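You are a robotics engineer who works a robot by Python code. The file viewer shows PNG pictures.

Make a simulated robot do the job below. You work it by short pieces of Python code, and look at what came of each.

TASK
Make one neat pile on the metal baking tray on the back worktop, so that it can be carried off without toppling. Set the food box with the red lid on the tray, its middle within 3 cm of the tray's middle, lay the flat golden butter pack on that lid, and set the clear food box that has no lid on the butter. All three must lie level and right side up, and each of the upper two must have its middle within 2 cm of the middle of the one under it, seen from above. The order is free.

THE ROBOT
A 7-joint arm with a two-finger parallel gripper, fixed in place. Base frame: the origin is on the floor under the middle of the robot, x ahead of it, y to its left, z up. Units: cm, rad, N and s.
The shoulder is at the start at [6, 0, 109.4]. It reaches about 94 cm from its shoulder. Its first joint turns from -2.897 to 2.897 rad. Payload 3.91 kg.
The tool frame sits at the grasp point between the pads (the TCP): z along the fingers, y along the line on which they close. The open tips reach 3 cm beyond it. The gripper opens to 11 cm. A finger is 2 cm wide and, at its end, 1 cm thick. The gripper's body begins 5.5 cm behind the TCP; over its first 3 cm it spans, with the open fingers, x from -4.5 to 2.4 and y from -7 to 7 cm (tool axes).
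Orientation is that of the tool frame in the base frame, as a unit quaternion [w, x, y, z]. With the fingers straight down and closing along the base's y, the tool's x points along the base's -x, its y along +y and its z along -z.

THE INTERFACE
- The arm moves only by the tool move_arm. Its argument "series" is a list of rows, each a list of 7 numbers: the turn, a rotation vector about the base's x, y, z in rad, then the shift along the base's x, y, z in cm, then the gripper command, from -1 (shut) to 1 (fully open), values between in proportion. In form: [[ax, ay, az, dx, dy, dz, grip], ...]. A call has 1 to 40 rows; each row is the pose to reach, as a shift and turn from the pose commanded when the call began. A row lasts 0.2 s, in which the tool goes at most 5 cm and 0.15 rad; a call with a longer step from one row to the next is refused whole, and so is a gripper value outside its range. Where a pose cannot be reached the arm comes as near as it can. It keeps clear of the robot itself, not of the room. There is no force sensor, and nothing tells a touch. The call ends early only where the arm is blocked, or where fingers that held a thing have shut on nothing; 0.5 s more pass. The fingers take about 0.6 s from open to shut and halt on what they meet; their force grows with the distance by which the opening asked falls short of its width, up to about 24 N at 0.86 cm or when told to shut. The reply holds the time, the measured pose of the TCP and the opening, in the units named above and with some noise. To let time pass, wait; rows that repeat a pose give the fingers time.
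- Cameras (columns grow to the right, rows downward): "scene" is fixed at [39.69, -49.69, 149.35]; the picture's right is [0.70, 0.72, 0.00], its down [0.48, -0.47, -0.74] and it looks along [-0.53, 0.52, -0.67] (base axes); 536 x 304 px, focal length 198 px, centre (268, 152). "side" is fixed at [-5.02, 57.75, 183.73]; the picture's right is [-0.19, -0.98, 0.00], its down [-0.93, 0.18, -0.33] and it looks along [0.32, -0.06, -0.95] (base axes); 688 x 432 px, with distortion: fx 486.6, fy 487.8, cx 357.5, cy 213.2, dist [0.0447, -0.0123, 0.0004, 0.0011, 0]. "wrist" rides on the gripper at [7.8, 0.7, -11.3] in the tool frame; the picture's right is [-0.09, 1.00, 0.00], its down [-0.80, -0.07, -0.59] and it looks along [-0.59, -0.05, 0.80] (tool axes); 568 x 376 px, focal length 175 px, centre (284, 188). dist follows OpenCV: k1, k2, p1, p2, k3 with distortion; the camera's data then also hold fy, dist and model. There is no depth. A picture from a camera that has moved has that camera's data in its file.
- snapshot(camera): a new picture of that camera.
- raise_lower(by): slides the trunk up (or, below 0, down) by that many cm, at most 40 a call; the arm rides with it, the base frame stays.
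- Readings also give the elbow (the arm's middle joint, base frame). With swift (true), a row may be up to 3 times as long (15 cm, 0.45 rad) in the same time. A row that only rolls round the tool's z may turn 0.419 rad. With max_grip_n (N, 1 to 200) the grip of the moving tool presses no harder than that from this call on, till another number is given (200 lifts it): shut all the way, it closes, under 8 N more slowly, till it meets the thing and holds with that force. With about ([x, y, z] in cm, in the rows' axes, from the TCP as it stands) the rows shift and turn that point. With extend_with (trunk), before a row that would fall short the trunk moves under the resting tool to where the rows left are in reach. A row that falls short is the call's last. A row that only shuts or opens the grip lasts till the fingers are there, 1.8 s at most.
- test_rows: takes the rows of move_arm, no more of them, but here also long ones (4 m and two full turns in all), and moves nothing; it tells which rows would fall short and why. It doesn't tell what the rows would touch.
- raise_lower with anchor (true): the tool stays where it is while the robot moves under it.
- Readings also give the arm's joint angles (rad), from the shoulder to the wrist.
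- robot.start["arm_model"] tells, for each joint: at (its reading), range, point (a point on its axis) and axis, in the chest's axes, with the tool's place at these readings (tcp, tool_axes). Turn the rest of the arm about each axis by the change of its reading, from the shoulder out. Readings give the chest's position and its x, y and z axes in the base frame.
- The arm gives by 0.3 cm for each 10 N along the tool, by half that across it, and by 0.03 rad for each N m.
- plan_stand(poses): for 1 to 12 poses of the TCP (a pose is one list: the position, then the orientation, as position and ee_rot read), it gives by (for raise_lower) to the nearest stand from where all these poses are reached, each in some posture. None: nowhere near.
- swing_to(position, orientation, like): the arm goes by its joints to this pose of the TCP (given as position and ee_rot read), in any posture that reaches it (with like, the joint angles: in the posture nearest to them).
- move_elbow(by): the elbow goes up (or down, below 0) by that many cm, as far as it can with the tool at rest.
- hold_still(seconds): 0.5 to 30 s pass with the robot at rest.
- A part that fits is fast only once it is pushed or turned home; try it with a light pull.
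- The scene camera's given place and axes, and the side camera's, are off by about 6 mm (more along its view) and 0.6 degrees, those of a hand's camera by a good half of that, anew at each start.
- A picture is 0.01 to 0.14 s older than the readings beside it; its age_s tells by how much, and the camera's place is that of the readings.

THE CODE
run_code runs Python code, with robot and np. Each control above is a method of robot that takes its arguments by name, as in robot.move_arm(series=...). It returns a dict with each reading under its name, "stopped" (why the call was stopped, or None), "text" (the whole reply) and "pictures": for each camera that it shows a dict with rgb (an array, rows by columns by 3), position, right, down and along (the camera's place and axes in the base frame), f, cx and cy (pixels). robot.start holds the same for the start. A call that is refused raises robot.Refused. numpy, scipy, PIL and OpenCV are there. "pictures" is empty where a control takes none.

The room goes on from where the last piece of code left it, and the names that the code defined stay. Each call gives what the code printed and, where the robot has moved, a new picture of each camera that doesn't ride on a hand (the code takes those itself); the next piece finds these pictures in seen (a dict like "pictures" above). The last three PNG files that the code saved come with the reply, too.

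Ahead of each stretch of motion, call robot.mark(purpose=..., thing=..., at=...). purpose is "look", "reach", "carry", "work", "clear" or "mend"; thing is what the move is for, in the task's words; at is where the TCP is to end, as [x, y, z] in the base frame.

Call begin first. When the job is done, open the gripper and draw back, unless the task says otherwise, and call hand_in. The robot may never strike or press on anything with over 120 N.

Request:
begin()

```text
The code runs in /workdir/runs/start0.
clock: 0.0
position: [44.88, 33.29, 116.18]
ee_rot: [0.0, 0.0, 1.0, 0.0]
finger_gap: 11.01
joint angles: [-0.691, 0.354, 0.023, 1.525, -0.009, 1.262, 0.714]
elbow: [18.69, 10.54, 143.51]
trunk travel left (down, up): [-53.9, 7.1]
chest position: [-0.1, 0.04, 109.32]
chest axes: [[1.0, 0.0, 0.0], [0.0, 1.0, -0.0002], [0.0, 0.0002, 1.0]]
at 0 s; pictures: scene, side
```

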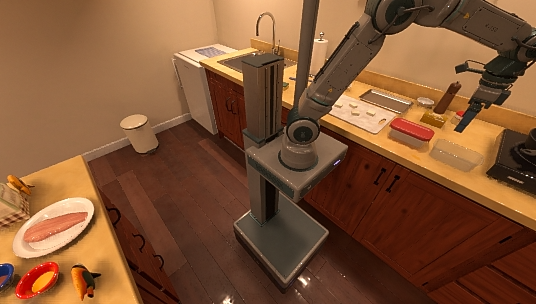

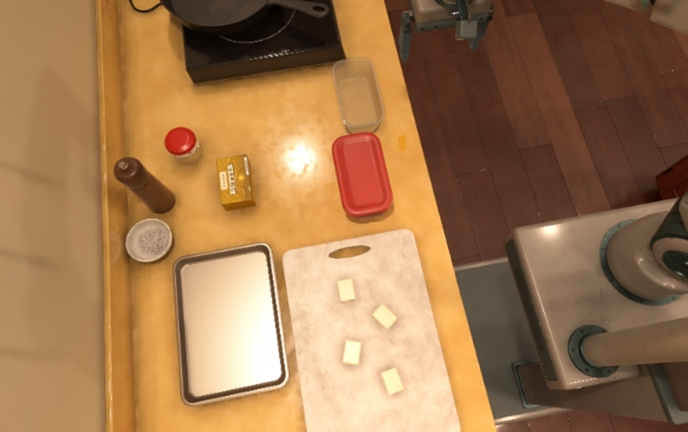

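```python
import cv2, json
from PIL import Image
print(robot.start.keys())
print(robot.start['arm_model'])
print(robot.start['text'])
P={}
for c in ['scene','side','wrist']:
    r=robot.snapshot(camera=c)
    p=r['pictures'][c]; P[c]=p
    print(c,{k:v for k,v in p.items() if k!='rgb'})
    im=Image.fromarray(p['rgb']); im.resize((im.width*2,im.height*2),Image.LANCZOS).save(c+'.png')
```

```text
dict_keys(['stopped', 'text', 'clock', 'position', 'ee_rot', 'finger_gap', 'joint angles', 'elbow', 'trunk travel left (down, up)', 'chest position', 'chest axes', 'pictures', 'arm_model'])
{'at': [-0.69115, 0.35413, 0.02234, 1.52524, -0.0082, 1.2624, 0.71454], 'range': [[-2.86234, 2.86234], [-1.46608, 2.05949], [-2.56563, 2.56563], [0.03491, 2.56563], [-2.86234, 2.86234], [-2.00713, 2.00713], [-3.00197, 3.00197]], 'point': [[6.0, -0.02, -15.99], [6.0, -0.02, 0.01], [9.04, 2.5, 10.7], [18.82, 10.7, 34.34], [27.77, 18.42, 34.54], [44.9, 33.28, 27.32], [44.9, 33.28, 20.32]], 'axis': [[0.0, 0.0002, -1.0], [-0.6374, 0.7705, 0.0001], [0.2671, 0.2208, 0.938], [-0.6534, 0.757, 0.0079], [0.7197, 0.6244, -0.3034], [-0.6553, 0.7554, 0.0001], [0.0, 0.0002, -1.0]], 'slides': [False, False, False, False, False, False, False], 'tcp': [44.9, 33.28, 6.82], 'tool_axes': [[-1.0, 0.0, 0.0], [0.0, 1.0, 0.0002], [0.0, 0.0002, -1.0]]}
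clock: 0.0
position: [44.88, 33.29, 116.18]
ee_rot: [0.0, 0.0, 1.0, 0.0]
finger_gap: 11.01
joint angles: [-0.691, 0.354, 0.023, 1.525, -0.009, 1.262, 0.714]
elbow: [18.69, 10.54, 143.51]
trunk travel left (down, up): [-53.9, 7.1]
chest position: [-0.1, 0.04, 109.32]
chest axes: [[1.0, 0.0, 0.0], [0.0, 1.0, -0.0002], [0.0, 0.0002, 1.0]]
scene {'position': array([ 39.69, -49.69, 149.35]), 'right': array([0.6991, 0.7151, 0.    ]), 'down': array([ 0.4791, -0.4684, -0.7424]), 'along': array([-0.5308,  0.519 , -0.67  ]), 'f': 198.1, 'cx': 268.0, 'cy': 152.0, 'age_s': 0.097}
side {'position': array([ -5.02,  57.75, 183.73]), 'right': array([-0.188 , -0.9822,  0.    ]), 'down': array([-0.9284,  0.1777, -0.3264]), 'along': array([ 0.3206, -0.0614, -0.9452]), 'f': 486.6, 'cx': 357.5, 'cy': 213.2, 'fy': 487.8, 'dist': array([ 0.0447, -0.0123,  0.0004,  0.0011,  0.    ]), 'model': 'radial', 'age_s': 0.065}
wrist {'position': array([ 36.98,  34.02, 127.48]), 'right': array([ 0.0874,  0.9962, -0.0013]), 'down': array([ 0.8006, -0.0694,  0.5952]), 'along': array([ 0.5929, -0.0531, -0.8036]), 'f': 175.2, 'cx': 284.0, 'cy': 188.0, 'age_s': 0.029}
at 0 s; pictures: scene.png, side.png, wrist.png
```

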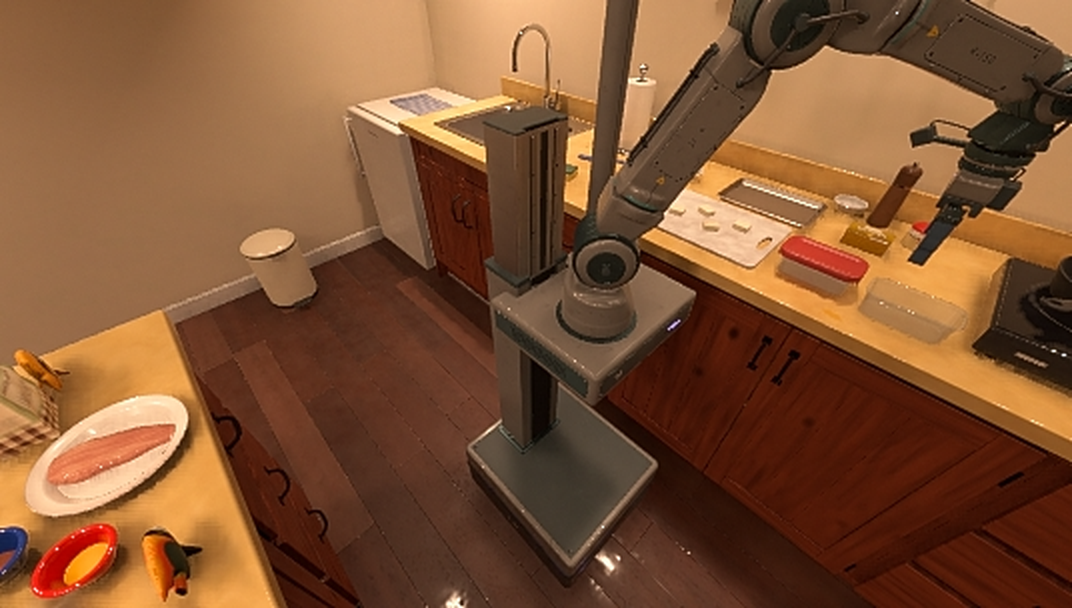

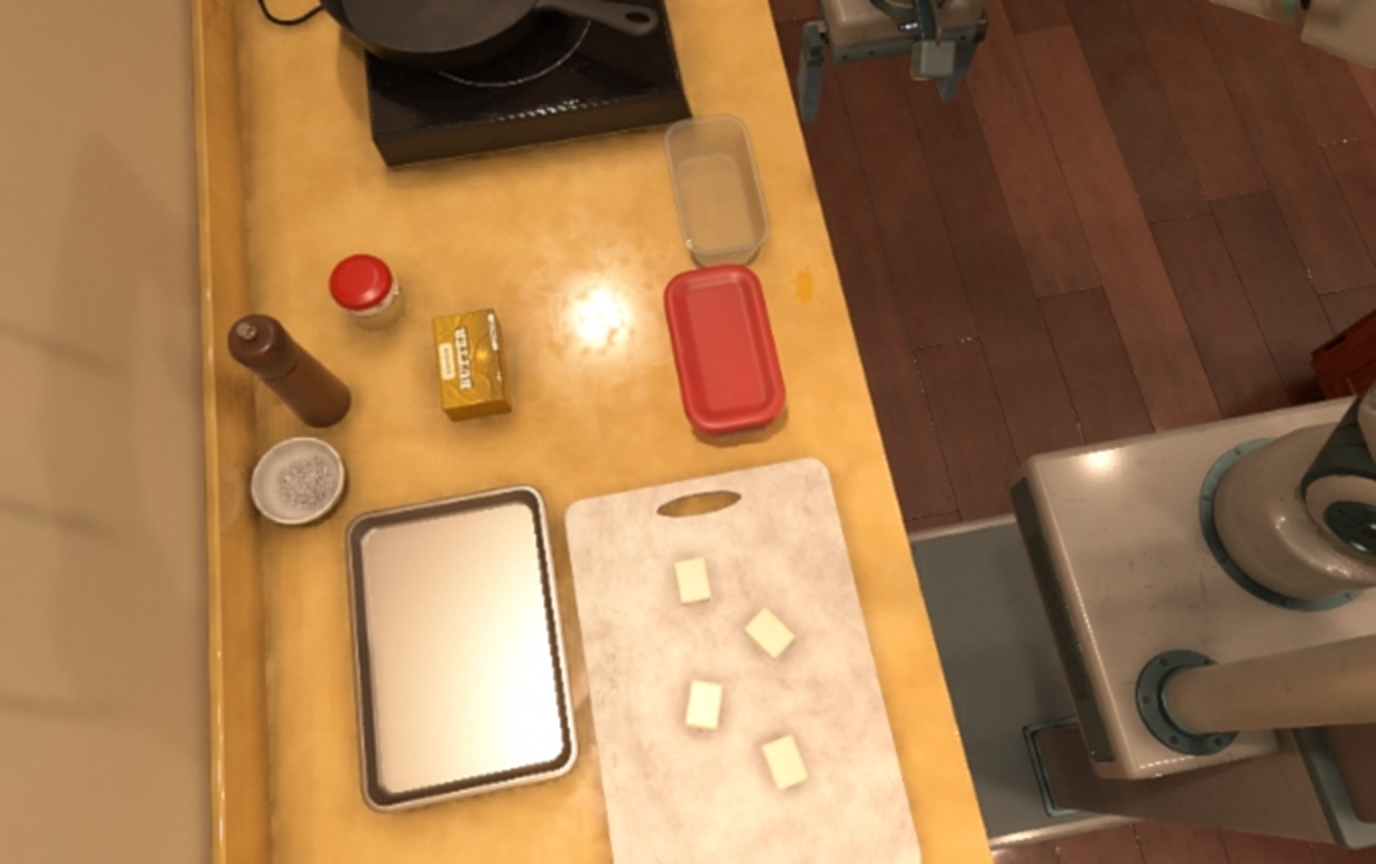

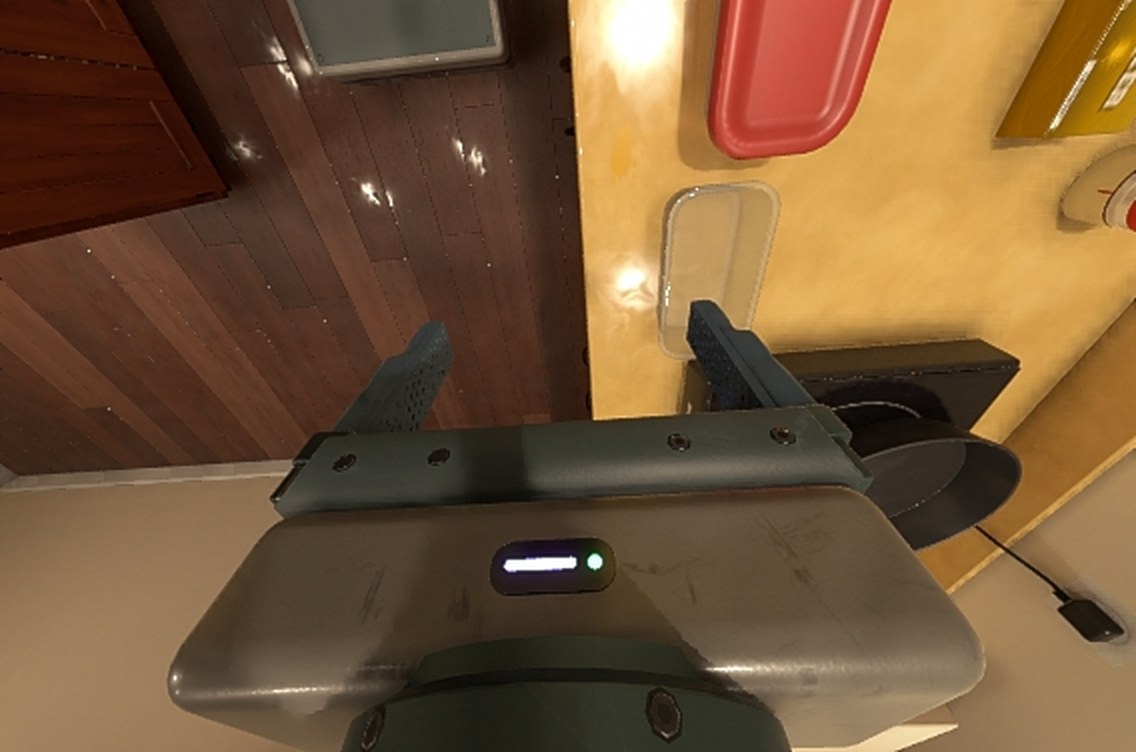

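```python
from scipy.spatial.transform import Rotation as Rot
from scipy.optimize import least_squares
from PIL import ImageDraw
np.set_printoptions(precision=2,suppress=True)
def snap(c,n=4):
    ps=[robot.snapshot(camera=c)['pictures'][c] for _ in range(n)]
    p=dict(ps[-1]); p['rgb']=np.mean([q['rgb'].astype(float) for q in ps],0).astype(np.uint8)
    for k in ['position','right','down','along']: p[k]=np.mean([q[k] for q in ps],0)
    return p
def Kd(p):
    return np.array([[p['f'],0,p['cx']],[0,p.get('fy',p['f']),p['cy']],[0,0,1.]]), np.array(p.get('dist',np.zeros(5)),float)
def ray(p,uv):
    K,d=Kd(p); x=cv2.undistortPoints(np.array([[uv]],float),K,d)[0,0]
    v=x[0]*np.array(p['right'])+x[1]*np.array(p['down'])+np.array(p['along'])
    return np.array(p['position']),v/np.linalg.norm(v)
def onz(p,uv,z):
    o,v=ray(p,uv); return o+v*(z-o[2])/v[2]
def proj(p,X):
    X=np.atleast_2d(X).astype(float)-p['position']; K,d=Kd(p)
    C=X@np.array([p['right'],p['down'],p['along']]).T
    return cv2.projectPoints(C,np.zeros(3),np.zeros(3),K,d)[0][:,0]
def tri(*obs):
    A=np.zeros((3,3));b=np.zeros(3);rs=[ray(p,uv) for p,uv in obs]
    for o,v in rs:
        M=np.eye(3)-np.outer(v,v);A+=M;b+=M@o
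    X=np.linalg.solve(A,b)
    return X,[round(float(np.linalg.norm(np.cross(X-o,v))),2) for o,v in rs]
def crop(p,box,s,name,lines=(),step=10):
    x0,y0,x1,y1=box
    im=Image.fromarray(p['rgb']).crop(box).resize(((x1-x0)*s,(y1-y0)*s),Image.BICUBIC)
    d=ImageDraw.Draw(im)
    for x in range(-(-x0//step)*step,x1,step):
        d.line([((x-x0)*s,0),((x-x0)*s,8)],fill=(0,255,255)); d.text(((x-x0)*s+2,8),str(x),fill=(0,255,255))
        for y in range(-(-y0//step)*step,y1,step): d.ellipse([(x-x0)*s-1,(y-y0)*s-1,(x-x0)*s+1,(y-y0)*s+1],fill=(0,200,255))
    for y in range(-(-y0//step)*step,y1,step):
        d.line([(0,(y-y0)*s),(8,(y-y0)*s)],fill=(0,255,255)); d.text((10,(y-y0)*s-4),str(y),fill=(0,255,255))
    for L in lines:
        uv=(proj(p,L)-[x0,y0])*s
        if len(uv)==1: d.ellipse([uv[0,0]-3,uv[0,1]-3,uv[0,0]+3,uv[0,1]+3],outline=(0,255,0))
        else: d.line([tuple(q) for q in uv],fill=(0,255,0),width=1)
    im.save(name)
P0={c:snap(c,8) for c in ['scene','side','wrist']}
crop(P0['scene'],(350,70,510,190),8,'a.png')
crop(P0['side'],(300,45,420,230),6,'b.png')
crop(P0['wrist'],(300,0,568,220),5,'c.png')
```

```text
at 0 s; pictures: a.png, b.png, c.png
```

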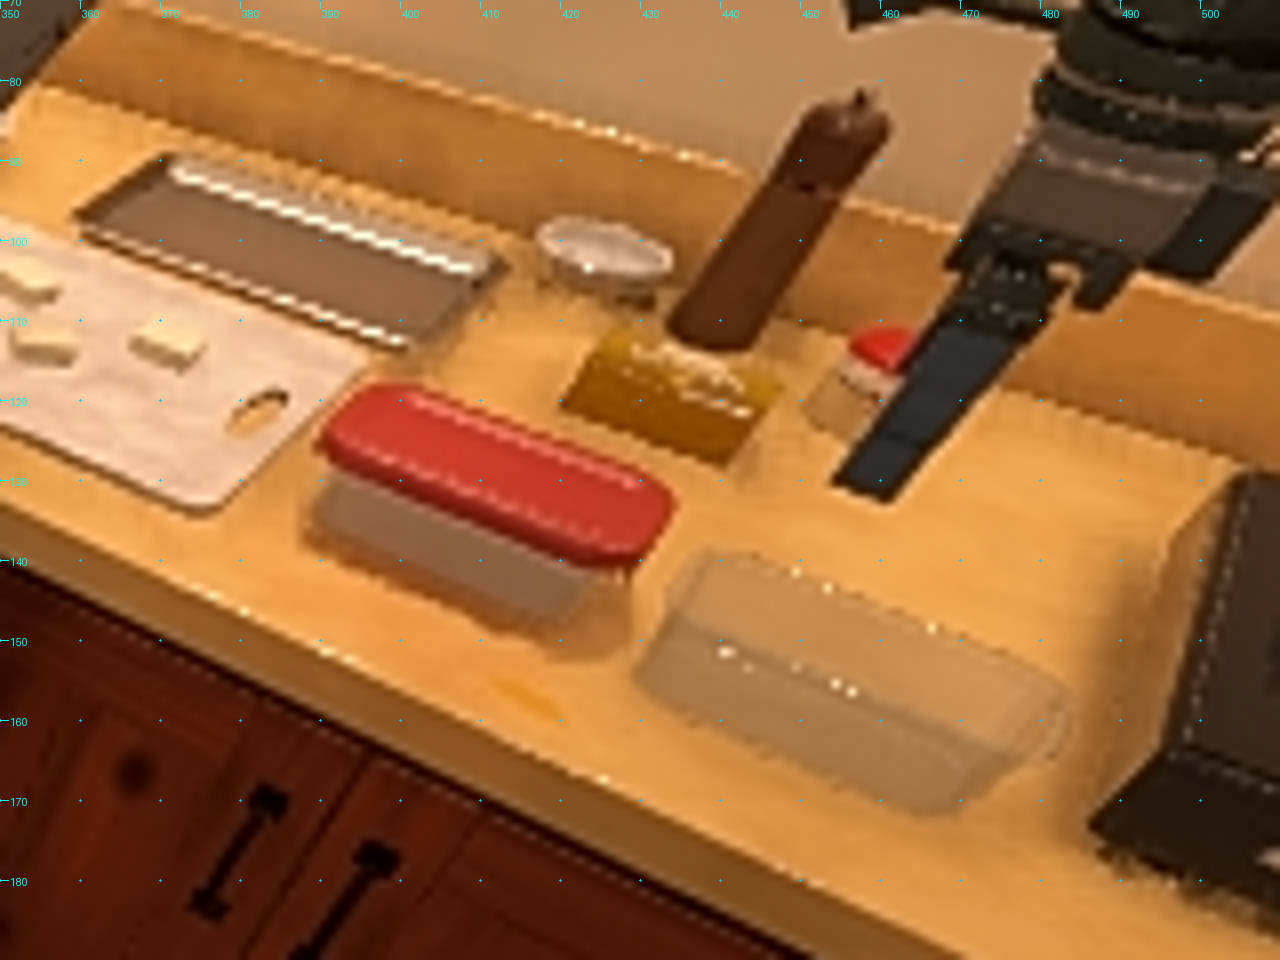

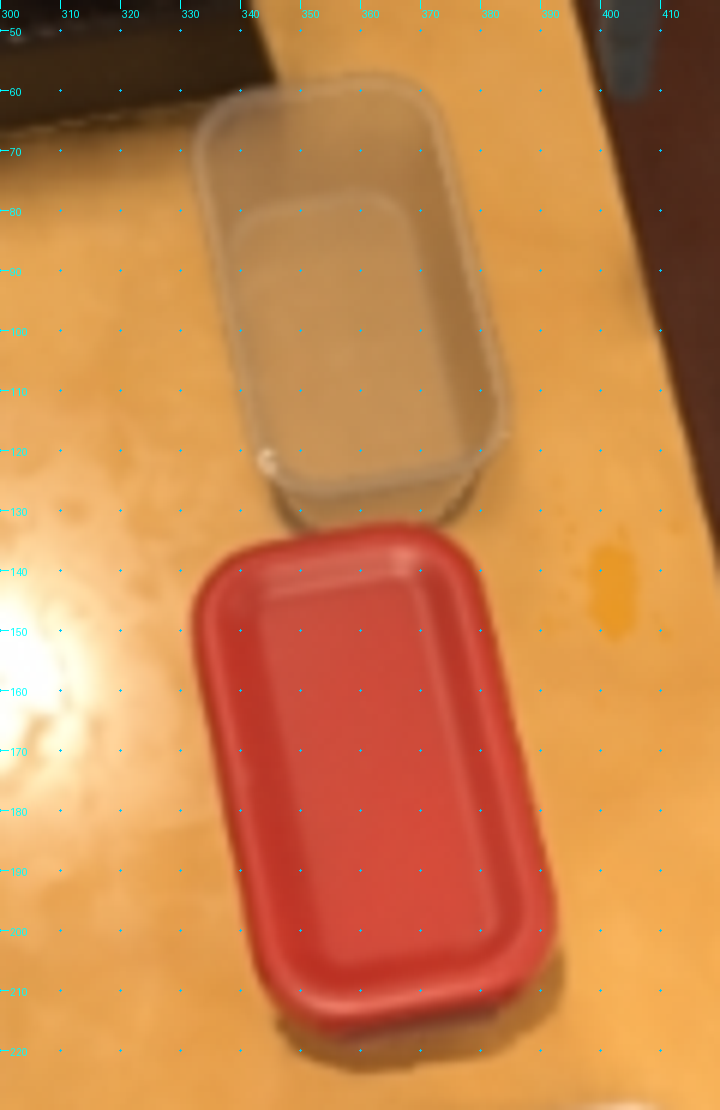

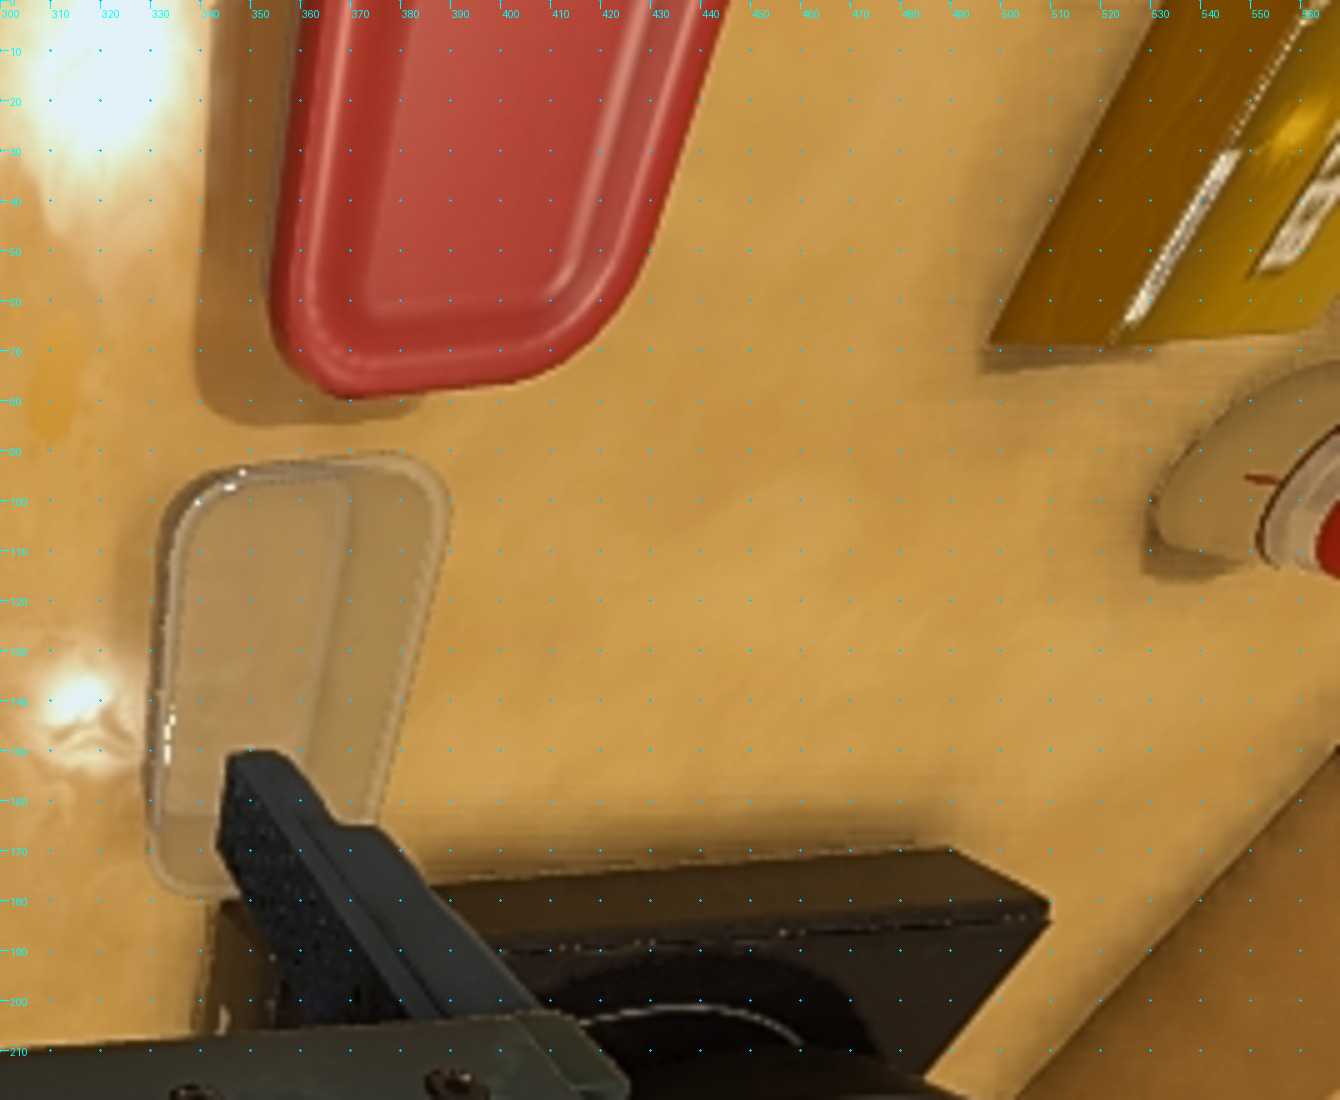

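```python
sc,sd,wr=P0['scene'],P0['side'],P0['wrist']
print('stain',tri((sd,(402,143.5)),(wr,(310.5,76)),(sc,(416,157))), tri((sd,(402,143.5)),(wr,(310.5,76))))
crop(sd,(100,110,280,270),7,'a.png')
crop(sd,(160,230,310,420),6,'b.png')
crop(sd,(160,0,500,110),4,'c.png')
```

```text
stain (array([40.03, 38.99, 90.57]), [0.49, 0.55, 0.12]) (array([40.28, 38.93, 89.68]), [0.47, 0.47])
at 0 s; pictures: a.png, b.png, c.png
```

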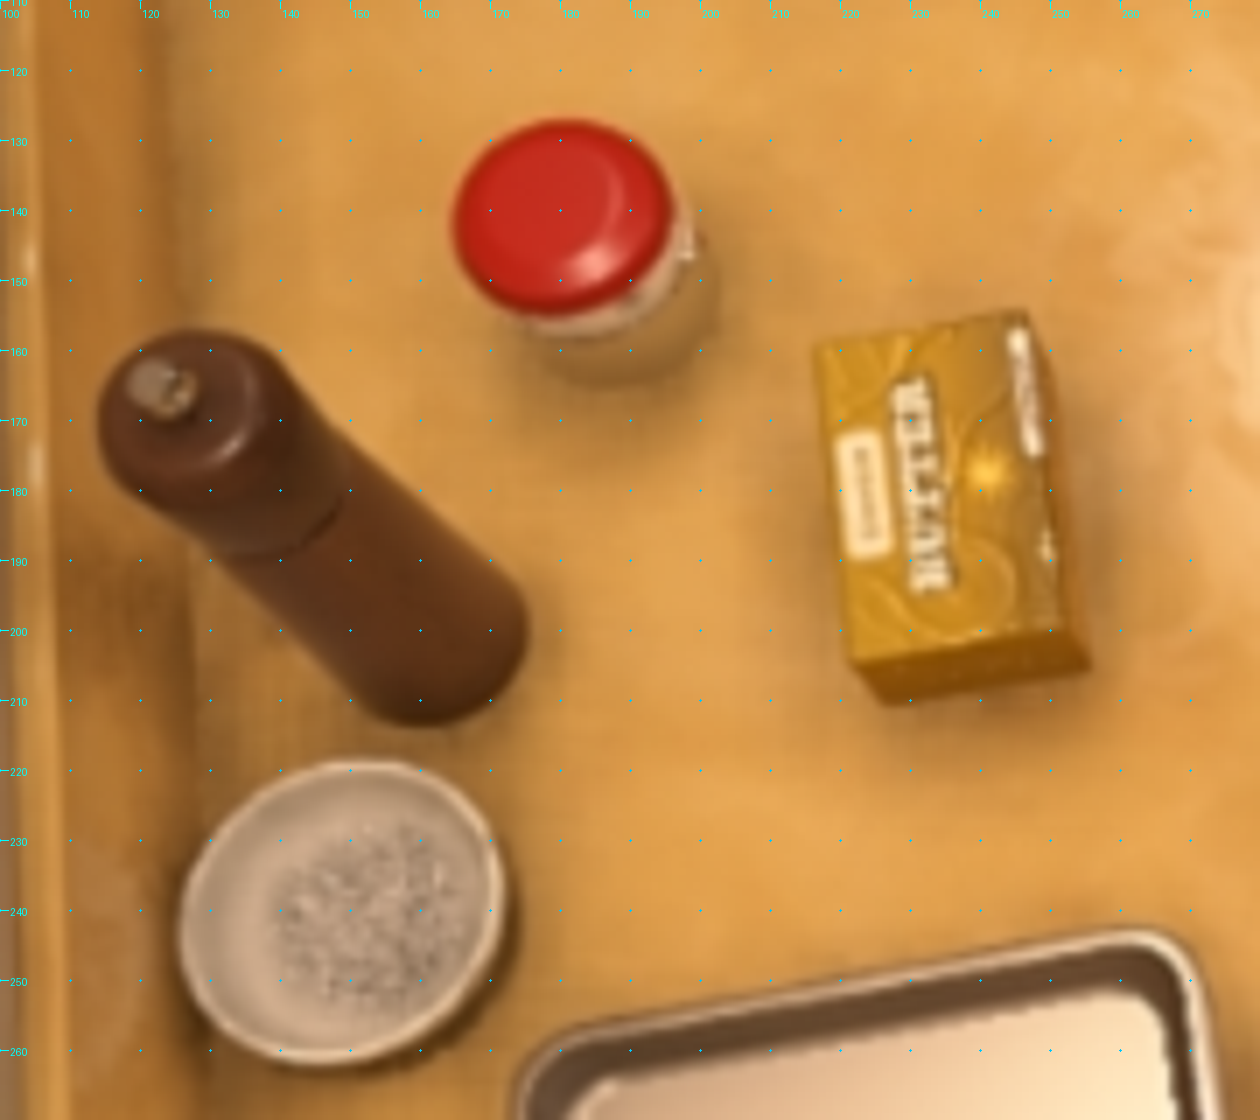

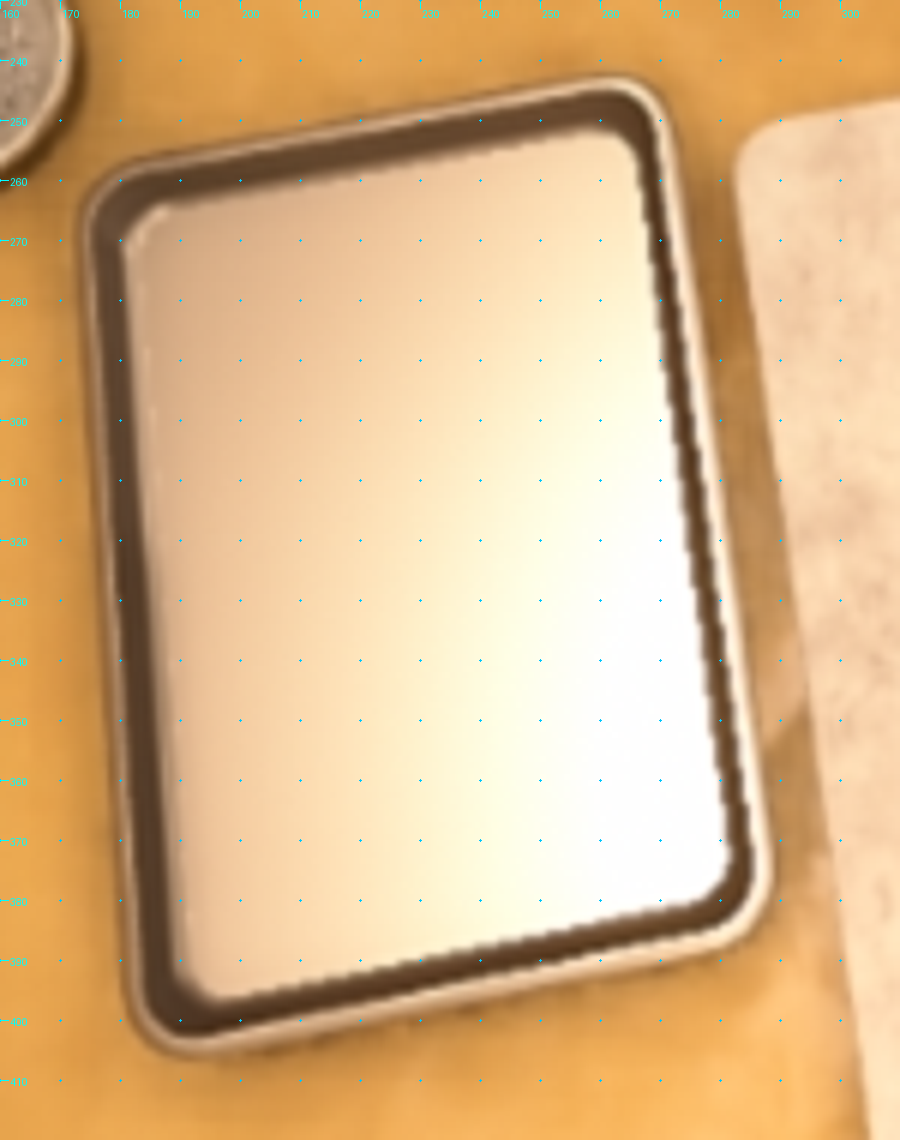

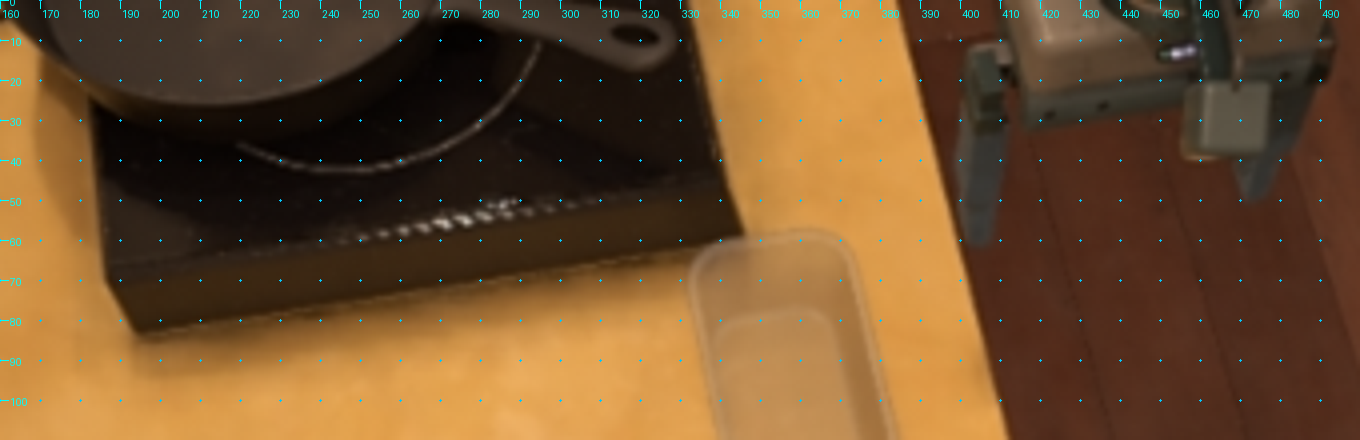

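```python
T=np.array([44.88,33.29,116.18])
for dy in (6,-6):
    for dx in (-1,1):
        X=T+[dx,dy,-3]; print(dy,dx,proj(sd,X),proj(sc,X),proj(wr,X))
print(proj(wr,T+[-1,5.5,-3]),proj(wr,T+[-1,6.5,-3]),proj(wr,T+[1,5.5,-3]),proj(wr,T+[-1,-5.5,-3]),proj(wr,T+[-1,-6.5,-3]),proj(wr,T+[1,-5.5,-3]))
pts={'stain':dict(sd=(402,143.5),wr=(310.5,76),sc=(416,157)),
'bb+-':dict(wr=(497.5,68.8),sc=(440.3,128.2),sd=(250.5,163)),
'bt+-':dict(sd=(246.5,154.3),wr=(523,68.7),sc=(444,121.5)),
'bt++':dict(sd=(216,159.5),wr=(564,66),sc=(448.5,117)),
'bb--':dict(sd=(256,205.5),sc=(420,120.5)),
'hb-+':dict(sd=(194,83.5),wr=(490,169.5)),
'ht-+':dict(sd=(186.5,69),wr=(510,181)),
'hb--':dict(sd=(346.5,59),sc=(486,173)),
'pep':dict(sd=(122.5,164.5),sc=(457.5,82)),
'hole':dict(sd=(349.5,251.8),sc=(382.3,121.5)),
'c1':dict(sd=(346.3,290),sc=(371,112.3)),
'c2':dict(sd=(385,316.5),sc=(355.5,112.5)),
}
C0=dict(sd=sd,sc=sc,wr=wr)
for k,o in pts.items(): print(k,tri(*[(C0[c],uv) for c,uv in o.items()]))
crop(wr,(170,130,400,230),6,'a.png',[[T+[-1,5.5,-3],T+[-1,6.5,-3],T+[1,6.5,-3],T+[1,5.5,-3],T+[-1,5.5,-3]],[T+[-1,-5.5,-3],T+[-1,-6.5,-3],T+[1,-6.5,-3],T+[1,-5.5,-3],T+[-1,-5.5,-3]]])
```

```text
6 -1 [[409.89  62.67]] [[461.36 114.76]] [[351.22 149.61]]
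6 1 [[407.33  52.93]] [[468.54 117.  ]] [[348.25 169.39]]
-6 -1 [[478.21  51.12]] [[453.36 128.99]] [[217.14 160.3 ]]
-6 1 [[475.18  41.54]] [[461.14 131.7 ]] [[223.56 178.6 ]]
[[345.41 150.08]] [[357.05 149.15]] [[342.86 169.78]] [[222.51 159.87]] [[211.79 160.73]] [[228.57 178.23]]
stain (array([40.03, 38.99, 90.57]), [0.49, 0.55, 0.12])
bb+- (array([41.75, 71.54, 90.33]), [0.31, 0.2, 0.15])
bt+- (array([41.56, 71.46, 94.37]), [0.31, 0.29, 0.25])
bt++ (array([41.84, 77.69, 94.32]), [0.1, 0.33, 0.25])
bb-- (array([32.12, 71.67, 90.66]), [0.07, 0.07])
hb-+ (array([62.8 , 81.47, 90.94]), [0.07, 0.07])
ht-+ (array([63.01, 81.47, 95.72]), [0.17, 0.17])
hb-- (array([62.19, 47.33, 91.66]), [0.2, 0.2])
pep (array([ 36.62,  90.26, 107.76]), [0.17, 0.17])
hole (array([18.75, 54.79, 91.51]), [0.0, 0.0])
c1 (array([11.25, 56.75, 93.01]), [0.02, 0.02])
c2 (array([ 5.26, 50.69, 92.88]), [0.09, 0.09])
at 0 s; pictures: a.png
```

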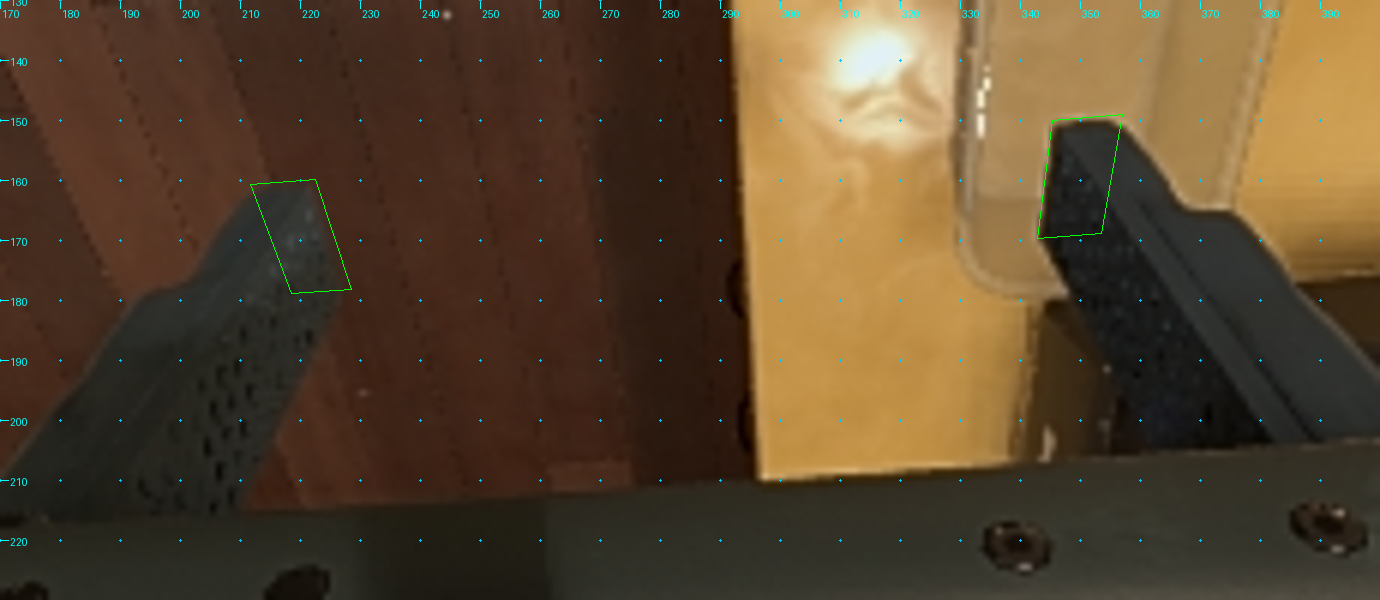

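```python
def adj(p,d):
    q=dict(p); R=Rot.from_rotvec(d[3:6]).as_matrix()
    q['position']=np.array(p['position'])+d[:3]
    for k in ['right','down','along']: q[k]=R@np.array(p[k])
    return q
known=[('sd',T+[-1,6,-3],(404.5,61.2)),('sd',T+[-1,-6,-3],(473,50)),('sc',T+[-1,-6.5,-3],(454,130.3)),('sc',T+[1,-6.5,-3],(461.3,132.8)),
('wr',T+[-1,5.5,-3],(345.3,150.6)),('wr',T+[-1,-5.5,-3],(222,160.3)),('wr',T+[1,5.5,-3],(343.3,169.8)),('wr',T+[1,-5.5,-3],(227.8,178.2))]
names=list(pts); X0=np.array([tri(*[(C0[c],uv) for c,uv in pts[k].items()])[0] for k in names])
def res(v):
    C={c:adj(C0[c],v[6*i:6*i+6]) for i,c in enumerate(C0)}
    X=v[18:].reshape(-1,3); r=[]
    for i,c in enumerate(C0):
        s=0.55 if c=='wr' else 1
        r+=list(v[6*i:6*i+3]/(0.45*s))+list(v[6*i+3:6*i+6]/(0.007*s))
    for k,x in zip(names,X):
        for c,uv in pts[k].items(): r+=list((proj(C[c],x)[0]-uv)/0.9)
    for c,x,uv in known: r+=list((proj(C[c],x)[0]-uv)/0.6)
    ix=names.index
    r+=[(X[ix('stain'),2]-X[ix('bb+-'),2])/0.1,(X[ix('stain'),2]-X[ix('bb--'),2])/0.1,(X[ix('c1'),2]-X[ix('c2'),2])/0.1]
    return np.array(r)
s=least_squares(res,np.r_[np.zeros(18),X0.ravel()],loss='soft_l1')
D={c:s.x[6*i:6*i+6] for i,c in enumerate(C0)}
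for c in D: print(c,D[c][:3],np.degrees(D[c][3:]))
for k,x in zip(names,s.x[18:].reshape(-1,3)): print(k,x)
C1={c:adj(C0[c],D[c]) for c in C0}
def rrect(cx,cy,z,L,W,r,yaw,n=8):
    out=[]
    for (sx,sy,a0) in [(1,1,0),(-1,1,90),(-1,-1,180),(1,-1,270)]:
        for a in np.radians(np.linspace(a0,a0+90,n)):
            out.append([sx*(L/2-r)+r*np.cos(a),sy*(W/2-r)+r*np.sin(a)])
    out.append(out[0]); out=np.array(out); c,s_=np.cos(yaw),np.sin(yaw)
    xy=out@np.array([[c,s_],[-s_,c]])+[cx,cy]
    return np.c_[xy,np.full(len(xy),z)]
def sdf(q,v):
    cx,cy,z,L,W,r,yaw=v; c,s_=np.cos(yaw),np.sin(yaw); d=q[:2]-[cx,cy]
    u=np.abs([c*d[0]+s_*d[1],-s_*d[0]+c*d[1]])-[L/2-r,W/2-r]
    return np.linalg.norm(np.maximum(u,0))+min(max(u),0)-r
def fit(obs,v0,fixz=None):
    def f(v):
        r=[sdf(onz(p,uv,v[2]),v)*w for p,w,L in obs for uv in L]
        if fixz is not None: r.append((v[2]-fixz)*30)
        return np.array(r)
    s=least_squares(f,v0); return s.x,np.std(s.fun)
def px(L,x0,y0,s): return [(x0+a/s,y0+b/s) for a,b in L]
red=fit([(C1['sd'],1,px([(192,630),(215,565),(290,535),(400,521),(455,540),(487,600),(523,760),(557,920),(540,975),(490,1005),(350,1035),(290,1020),(255,970),(222,800)],300,45,6)),
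 (C1['wr'],1,px([(296,0),(283,150),(271,300),(290,365),(350,399),(500,384),(590,345),(650,260),(690,125),(731,0)],300,0,5)),
 (C1['sc'],0.3,px([(318,440),(365,388),(420,385),(540,433),(655,485),(675,510),(640,560),(590,566),(450,513),(330,462)],350,70,8))],[33,48,96,16,9,2,0])
clear=fit([(C1['sd'],1,px([(191,155),(215,100),(280,82),(380,71),(425,88),(448,135),(480,270),(512,410),(495,458),(450,477),(330,497),(275,480),(250,440),(220,300)],300,45,6)),
 (C1['wr'],1,px([(160,530),(185,487),(245,463),(380,451),(430,465),(451,510),(420,660),(385,810),(152,680),(146,830),(160,880),(200,898)],300,0,5)),
 (C1['sc'],0.3,px([(665,610),(700,560),(750,550),(900,607),(1050,678),(1072,715),(1040,758),(990,762),(830,690)],350,70,8))],[52,46,96,16,9,2,0])
tray=fit([(C1['sd'],1,px([(80,230),(100,178),(150,153),(380,110),(600,74),(650,85),(675,140),(724,500),(773,870),(760,925),(710,955),(460,1005),(200,1056),(150,1040),(128,990),(103,600)],160,230,6)),
 (C1['sc'],0.3,px([(72,220),(160,156),(190,152),(350,203),(500,256),(510,270),(420,346),(390,350),(240,293),(85,235)],350,70,8))],[10,78,92,28,20,2,0])
print('red',red,'\nclear',clear,'\ntray',tray)
for uv in [(216,159.5),(246.5,154.3),(252,199.5),(221,204.7)]: print(onz(C1['sd'],uv,94.3))
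Ls=[rrect(*red[0]),rrect(*clear[0]),rrect(*tray[0])]
crop(C1['sc'],(350,70,510,190),8,'a.png',Ls)
crop(C1['sd'],(150,45,420,420),3,'b.png',Ls,20)
crop(C1['wr'],(300,0,568,220),4,'c.png',Ls,20)
```

```text
sd [-0.01 -0.28 -0.4 ] [-0.27  0.02 -0.36]
sc [-0.17 -0.09  0.23] [-0.1  -0.02  0.04]
wr [ 0.03 -0.01 -0.05] [0.06 0.07 0.1 ]
stain [39.83 38.5  90.83]
bb+- [41.5  70.56 90.83]
bt+- [41.38 70.49 94.84]
bt++ [41.56 76.61 94.74]
bb-- [31.87 70.63 90.83]
hb-+ [61.75 79.92 92.1 ]
ht-+ [62.02 79.98 96.7 ]
hb-- [61.66 46.32 92.13]
pep [ 36.47  89.06 108.03]
hole [18.52 53.96 91.84]
c1 [11.11 55.97 93.25]
c2 [ 5.04 49.96 93.25]
red (array([32.1 , 48.88, 96.83, 17.31, 10.18,  3.14, -0.  ]), np.float64(0.16435883287879538)) 
clear (array([50.25, 45.98, 96.62, 16.33,  9.21,  2.63,  0.02]), np.float64(0.13027180243720712)) 
tray (array([10.23, 77.99, 92.19, 27.02, 18.86,  2.2 , -0.01]), np.float64(0.11484642393991565))
[41.71 76.69 94.3 ]
[41.7  70.58 94.3 ]
[31.84 70.72 94.3 ]
[31.92 76.73 94.3 ]
at 0 s; pictures: a.png, b.png, c.png
```

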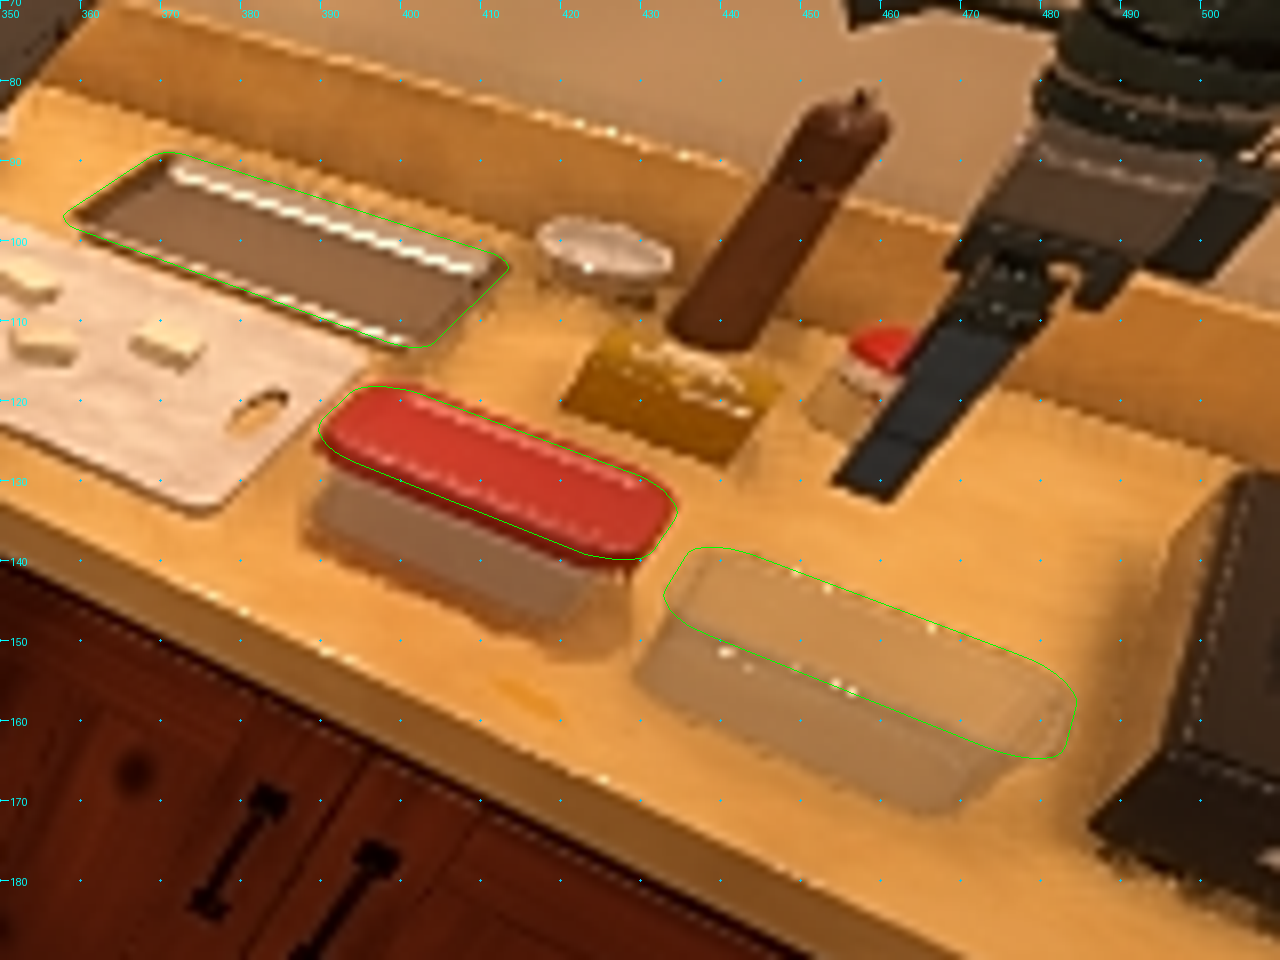

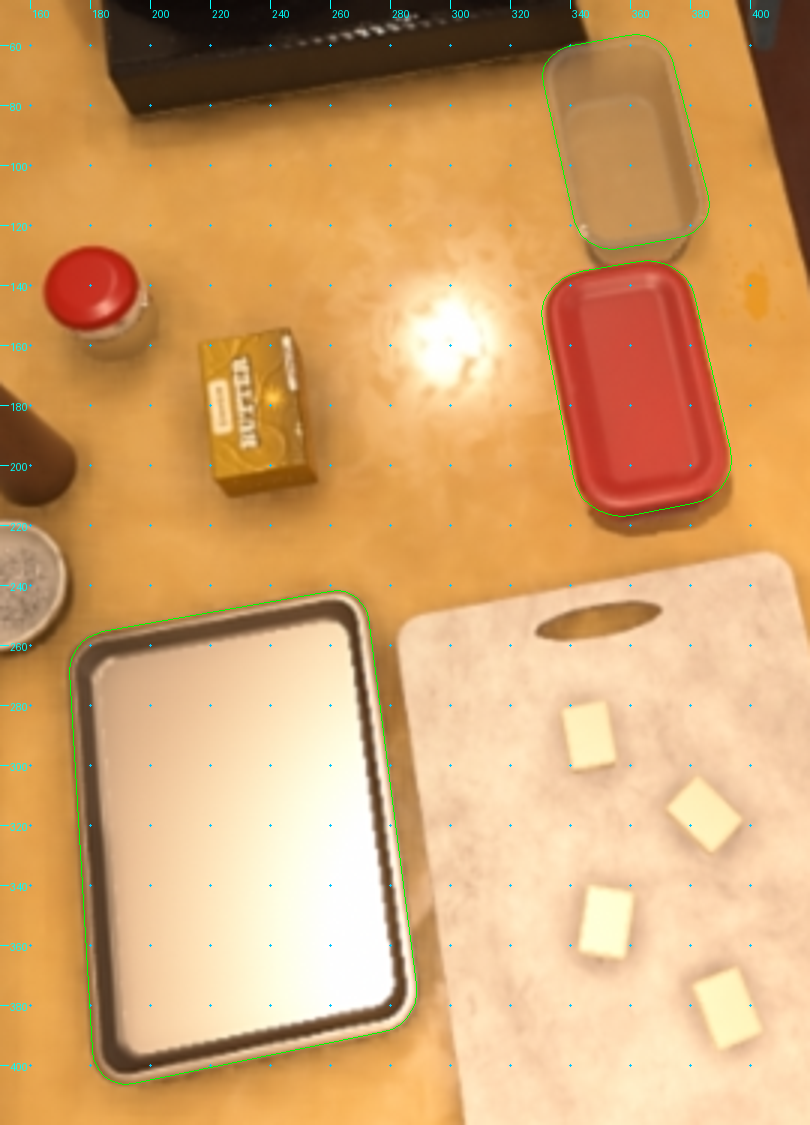

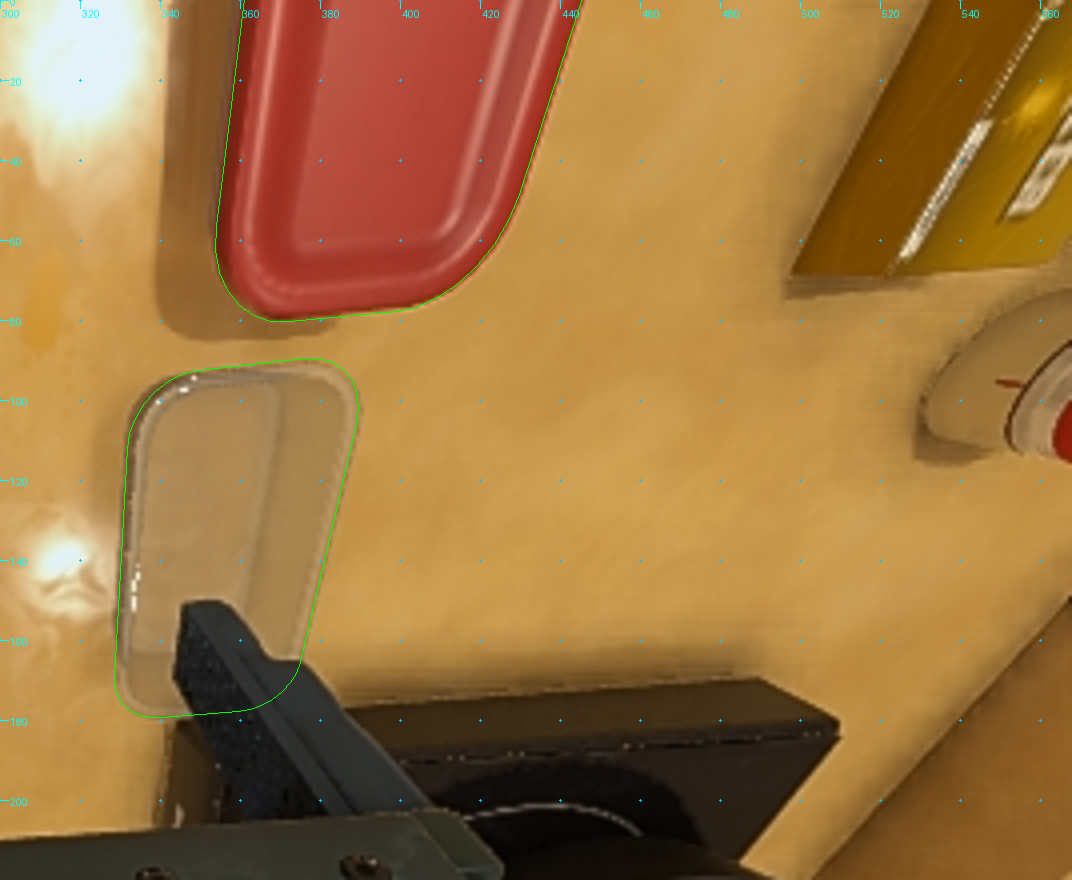

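```python
def RT(az,th):
    az,th=np.radians([az,th]); z=np.array([np.sin(th)*np.cos(az),np.sin(th)*np.sin(az),-np.cos(th)]); y=np.array([-np.sin(az),np.cos(az),0])
    return Rot.from_matrix(np.c_[np.cross(y,z),y,z])
def pose(w):
    q=RT(w[3],w[4]).as_quat(); return [float(a) for a in list(w[:3])+[q[3],q[0],q[1],q[2]]]
cmd=np.array([44.89,33.29,116.17,0,0,1.])  # x,y,z,az,lean,grip
def row(w,c=None):
    c=cmd if c is None else c
    return [float(a) for a in np.r_[(RT(w[3],w[4])*RT(c[3],c[4]).inv()).as_rotvec(),np.array(w[:3])-c[:3],np.clip(w[5],-1,1)]]
def test(ws): print(robot.test_rows(series=[row(w) for w in ws])['text'])
test([[10.2,78,100,0,0,1]])
print('--red');test([[26.4,48.9,104.7,0,35,1],[32.1,48.9,96.5,0,35,1],[32.1,48.9,104,0,35,1],[10.2,78,104,43,35,1],[10.2,78,96.7,43,35,1],[5,73,106,43,35,1],
 [36.8,67,104,90,35,1],[36.8,72.9,94.5,90,35,1],[36.8,72.9,106,90,35,1],[10.7,77.4,106,133,35,1],[10.7,77.4,100.5,133,35,1],[15,73,111,133,35,1],
 [45,46,106,0,35,1],[50.2,46,96.5,0,35,1],[50.2,46,110,0,35,1],[10.2,78,111,43,35,1],[10.2,78,106.5,43,35,1],[4,72,117,43,35,1]])
print('pole',onz(C1['sd'],(590,350),88))
print('tray floor',[onz(C1['sd'],uv,91) for uv in px([(140,500),(678,500),(400,165),(460,950)],160,230,6)])
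print('clear floor',[onz(C1['sd'],uv,91) for uv in px([(310,198),(435,330),(240,300),(370,540)],300,45,6)])
print('jar',onz(C1['sd'],(188,151),90.8),'bowl',onz(C1['sd'],(149,240),94))
```

```text
would fall short: row 1 (row 1: the arm is stretched; short by 8.3 cm and 0.0 rad; no clear posture reaches the last pose from here; with extend_with the robot looks for a place from which the rows are in reach)
--red
every row is in reach
pole [-7.62 13.21 88.  ]
tray floor [array([13.19, 86.47, 91.  ]), array([ 9.9 , 70.17, 91.  ]), array([22.22, 77.5 , 91.  ]), array([-1.78, 78.23, 91.  ])]
clear floor [array([57.46, 45.98, 91.  ]), array([51.13, 42.58, 91.  ]), array([53.72, 49.3 , 91.  ]), array([43.25, 46.57, 91.  ])]
jar [46.59 82.94 90.8 ] bowl [27.56 90.77 94.  ]
at 0 s; pictures: scene, side
```

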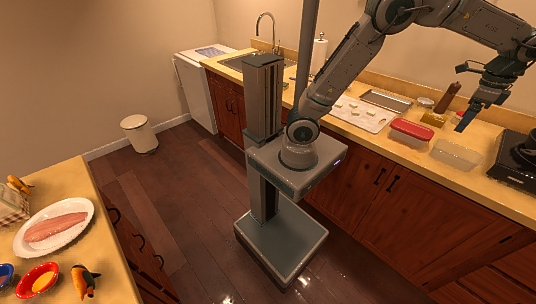

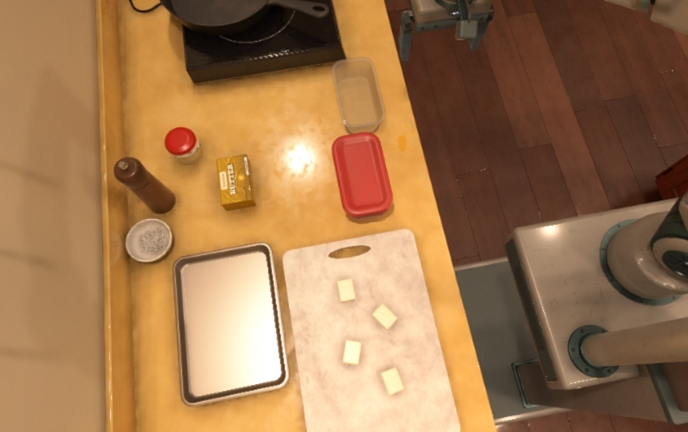

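```python
from scipy.ndimage import gaussian_filter1d
def plan(ws,v=3.8,w=0.12,blend=2.0,minrows=3):
    W=np.array([cmd]+[np.array(a,float) for a in ws])
    seg=[max(np.linalg.norm(b[:3]-a[:3]),(RT(b[3],b[4])*RT(a[3],a[4]).inv()).magnitude()*v/w,1e-3) for a,b in zip(W[:-1],W[1:])]
    S=np.r_[0,np.cumsum(seg)]; ss=np.linspace(0,S[-1],600)
    Q=np.array([np.interp(ss,S,W[:,k]) for k in range(6)]).T
    if len(ws)>1 and blend>0:
        E=np.r_[2*Q[0]-Q[:0:-1],Q,2*Q[-1]-Q[-2::-1]]
        Q=gaussian_filter1d(E,blend/(ss[1]),axis=0)[599:1199]
    n=max(minrows,int(np.ceil(S[-1]/v)))
    while True:
        k=np.arange(n); sp=np.minimum(1,np.minimum((k+1)/3,(n-k)/4))
        if sp.sum()*v>=S[-1]: break
        n+=1
    st=np.cumsum(sp)/sp.sum()*S[-1]
    return np.array([np.interp(st,ss,Q[:,k]) for k in range(6)]).T
def go(ws,v=3.8,blend=2.0,minrows=3,raw=False,**kw):
    global cmd,last
    Q=np.array(ws,float) if raw else plan(ws,v=v,blend=blend,minrows=minrows)
    rows=[row(q) for q in Q]
    t=robot.test_rows(series=rows)['text']
    if 'every row' not in t: print('NOT MOVED',t); return None
    last=robot.move_arm(series=rows,**kw); cmd=Q[-1].copy()
    print(len(rows),'rows; cmd',cmd); print(last['stopped'],last['text']); return last
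def wsnap(n=6):
    p=snap('wrist',n); R=(RT(cmd[3],cmd[4])*RT(0,0).inv())
    return adj(p,np.r_[R.apply(D['wr'][:3]),R.apply(D['wr'][3:])])
def ssnap(n=6): return adj(snap('side',n),D['sd'])
def csnap(n=6): return adj(snap('scene',n),D['sc'])
robot.mark(purpose='reach',thing='food box with the red lid',at=[32.1,48.9,96.5])
go([[26.9,48.9,104.0,0,35,1]])
w1=wsnap(); s1=ssnap()
crop(w1,(130,0,450,230),4,'a.png',[rrect(*red[0]),rrect(*clear[0])],20)
crop(w1,(0,0,568,376),2,'b.png',[],50)
```

```text
10 rows; cmd [ 26.9  48.9 104.    0.   35.    1. ]
None clock: 2.5
position: [27.02, 48.8, 104.23]
ee_rot: [0.301, 0.002, 0.954, -0.002]
finger_gap: 11.01
joint angles: [-1.433, 0.482, -0.065, 1.812, -0.77, 0.883, 1.894]
elbow: [9.24, 20.53, 141.57]
joints allow a turn about the tool's z of: [1.571, -5.061]
trunk travel left (down, up): [-53.9, 7.1]
chest position: [-0.09, 0.04, 109.32]
chest axes: [[1.0, 0.0, -0.0001], [0.0, 1.0, -0.0001], [0.0001, 0.0001, 1.0]]
at 3 s; pictures: scene, side, a.png, b.png
```

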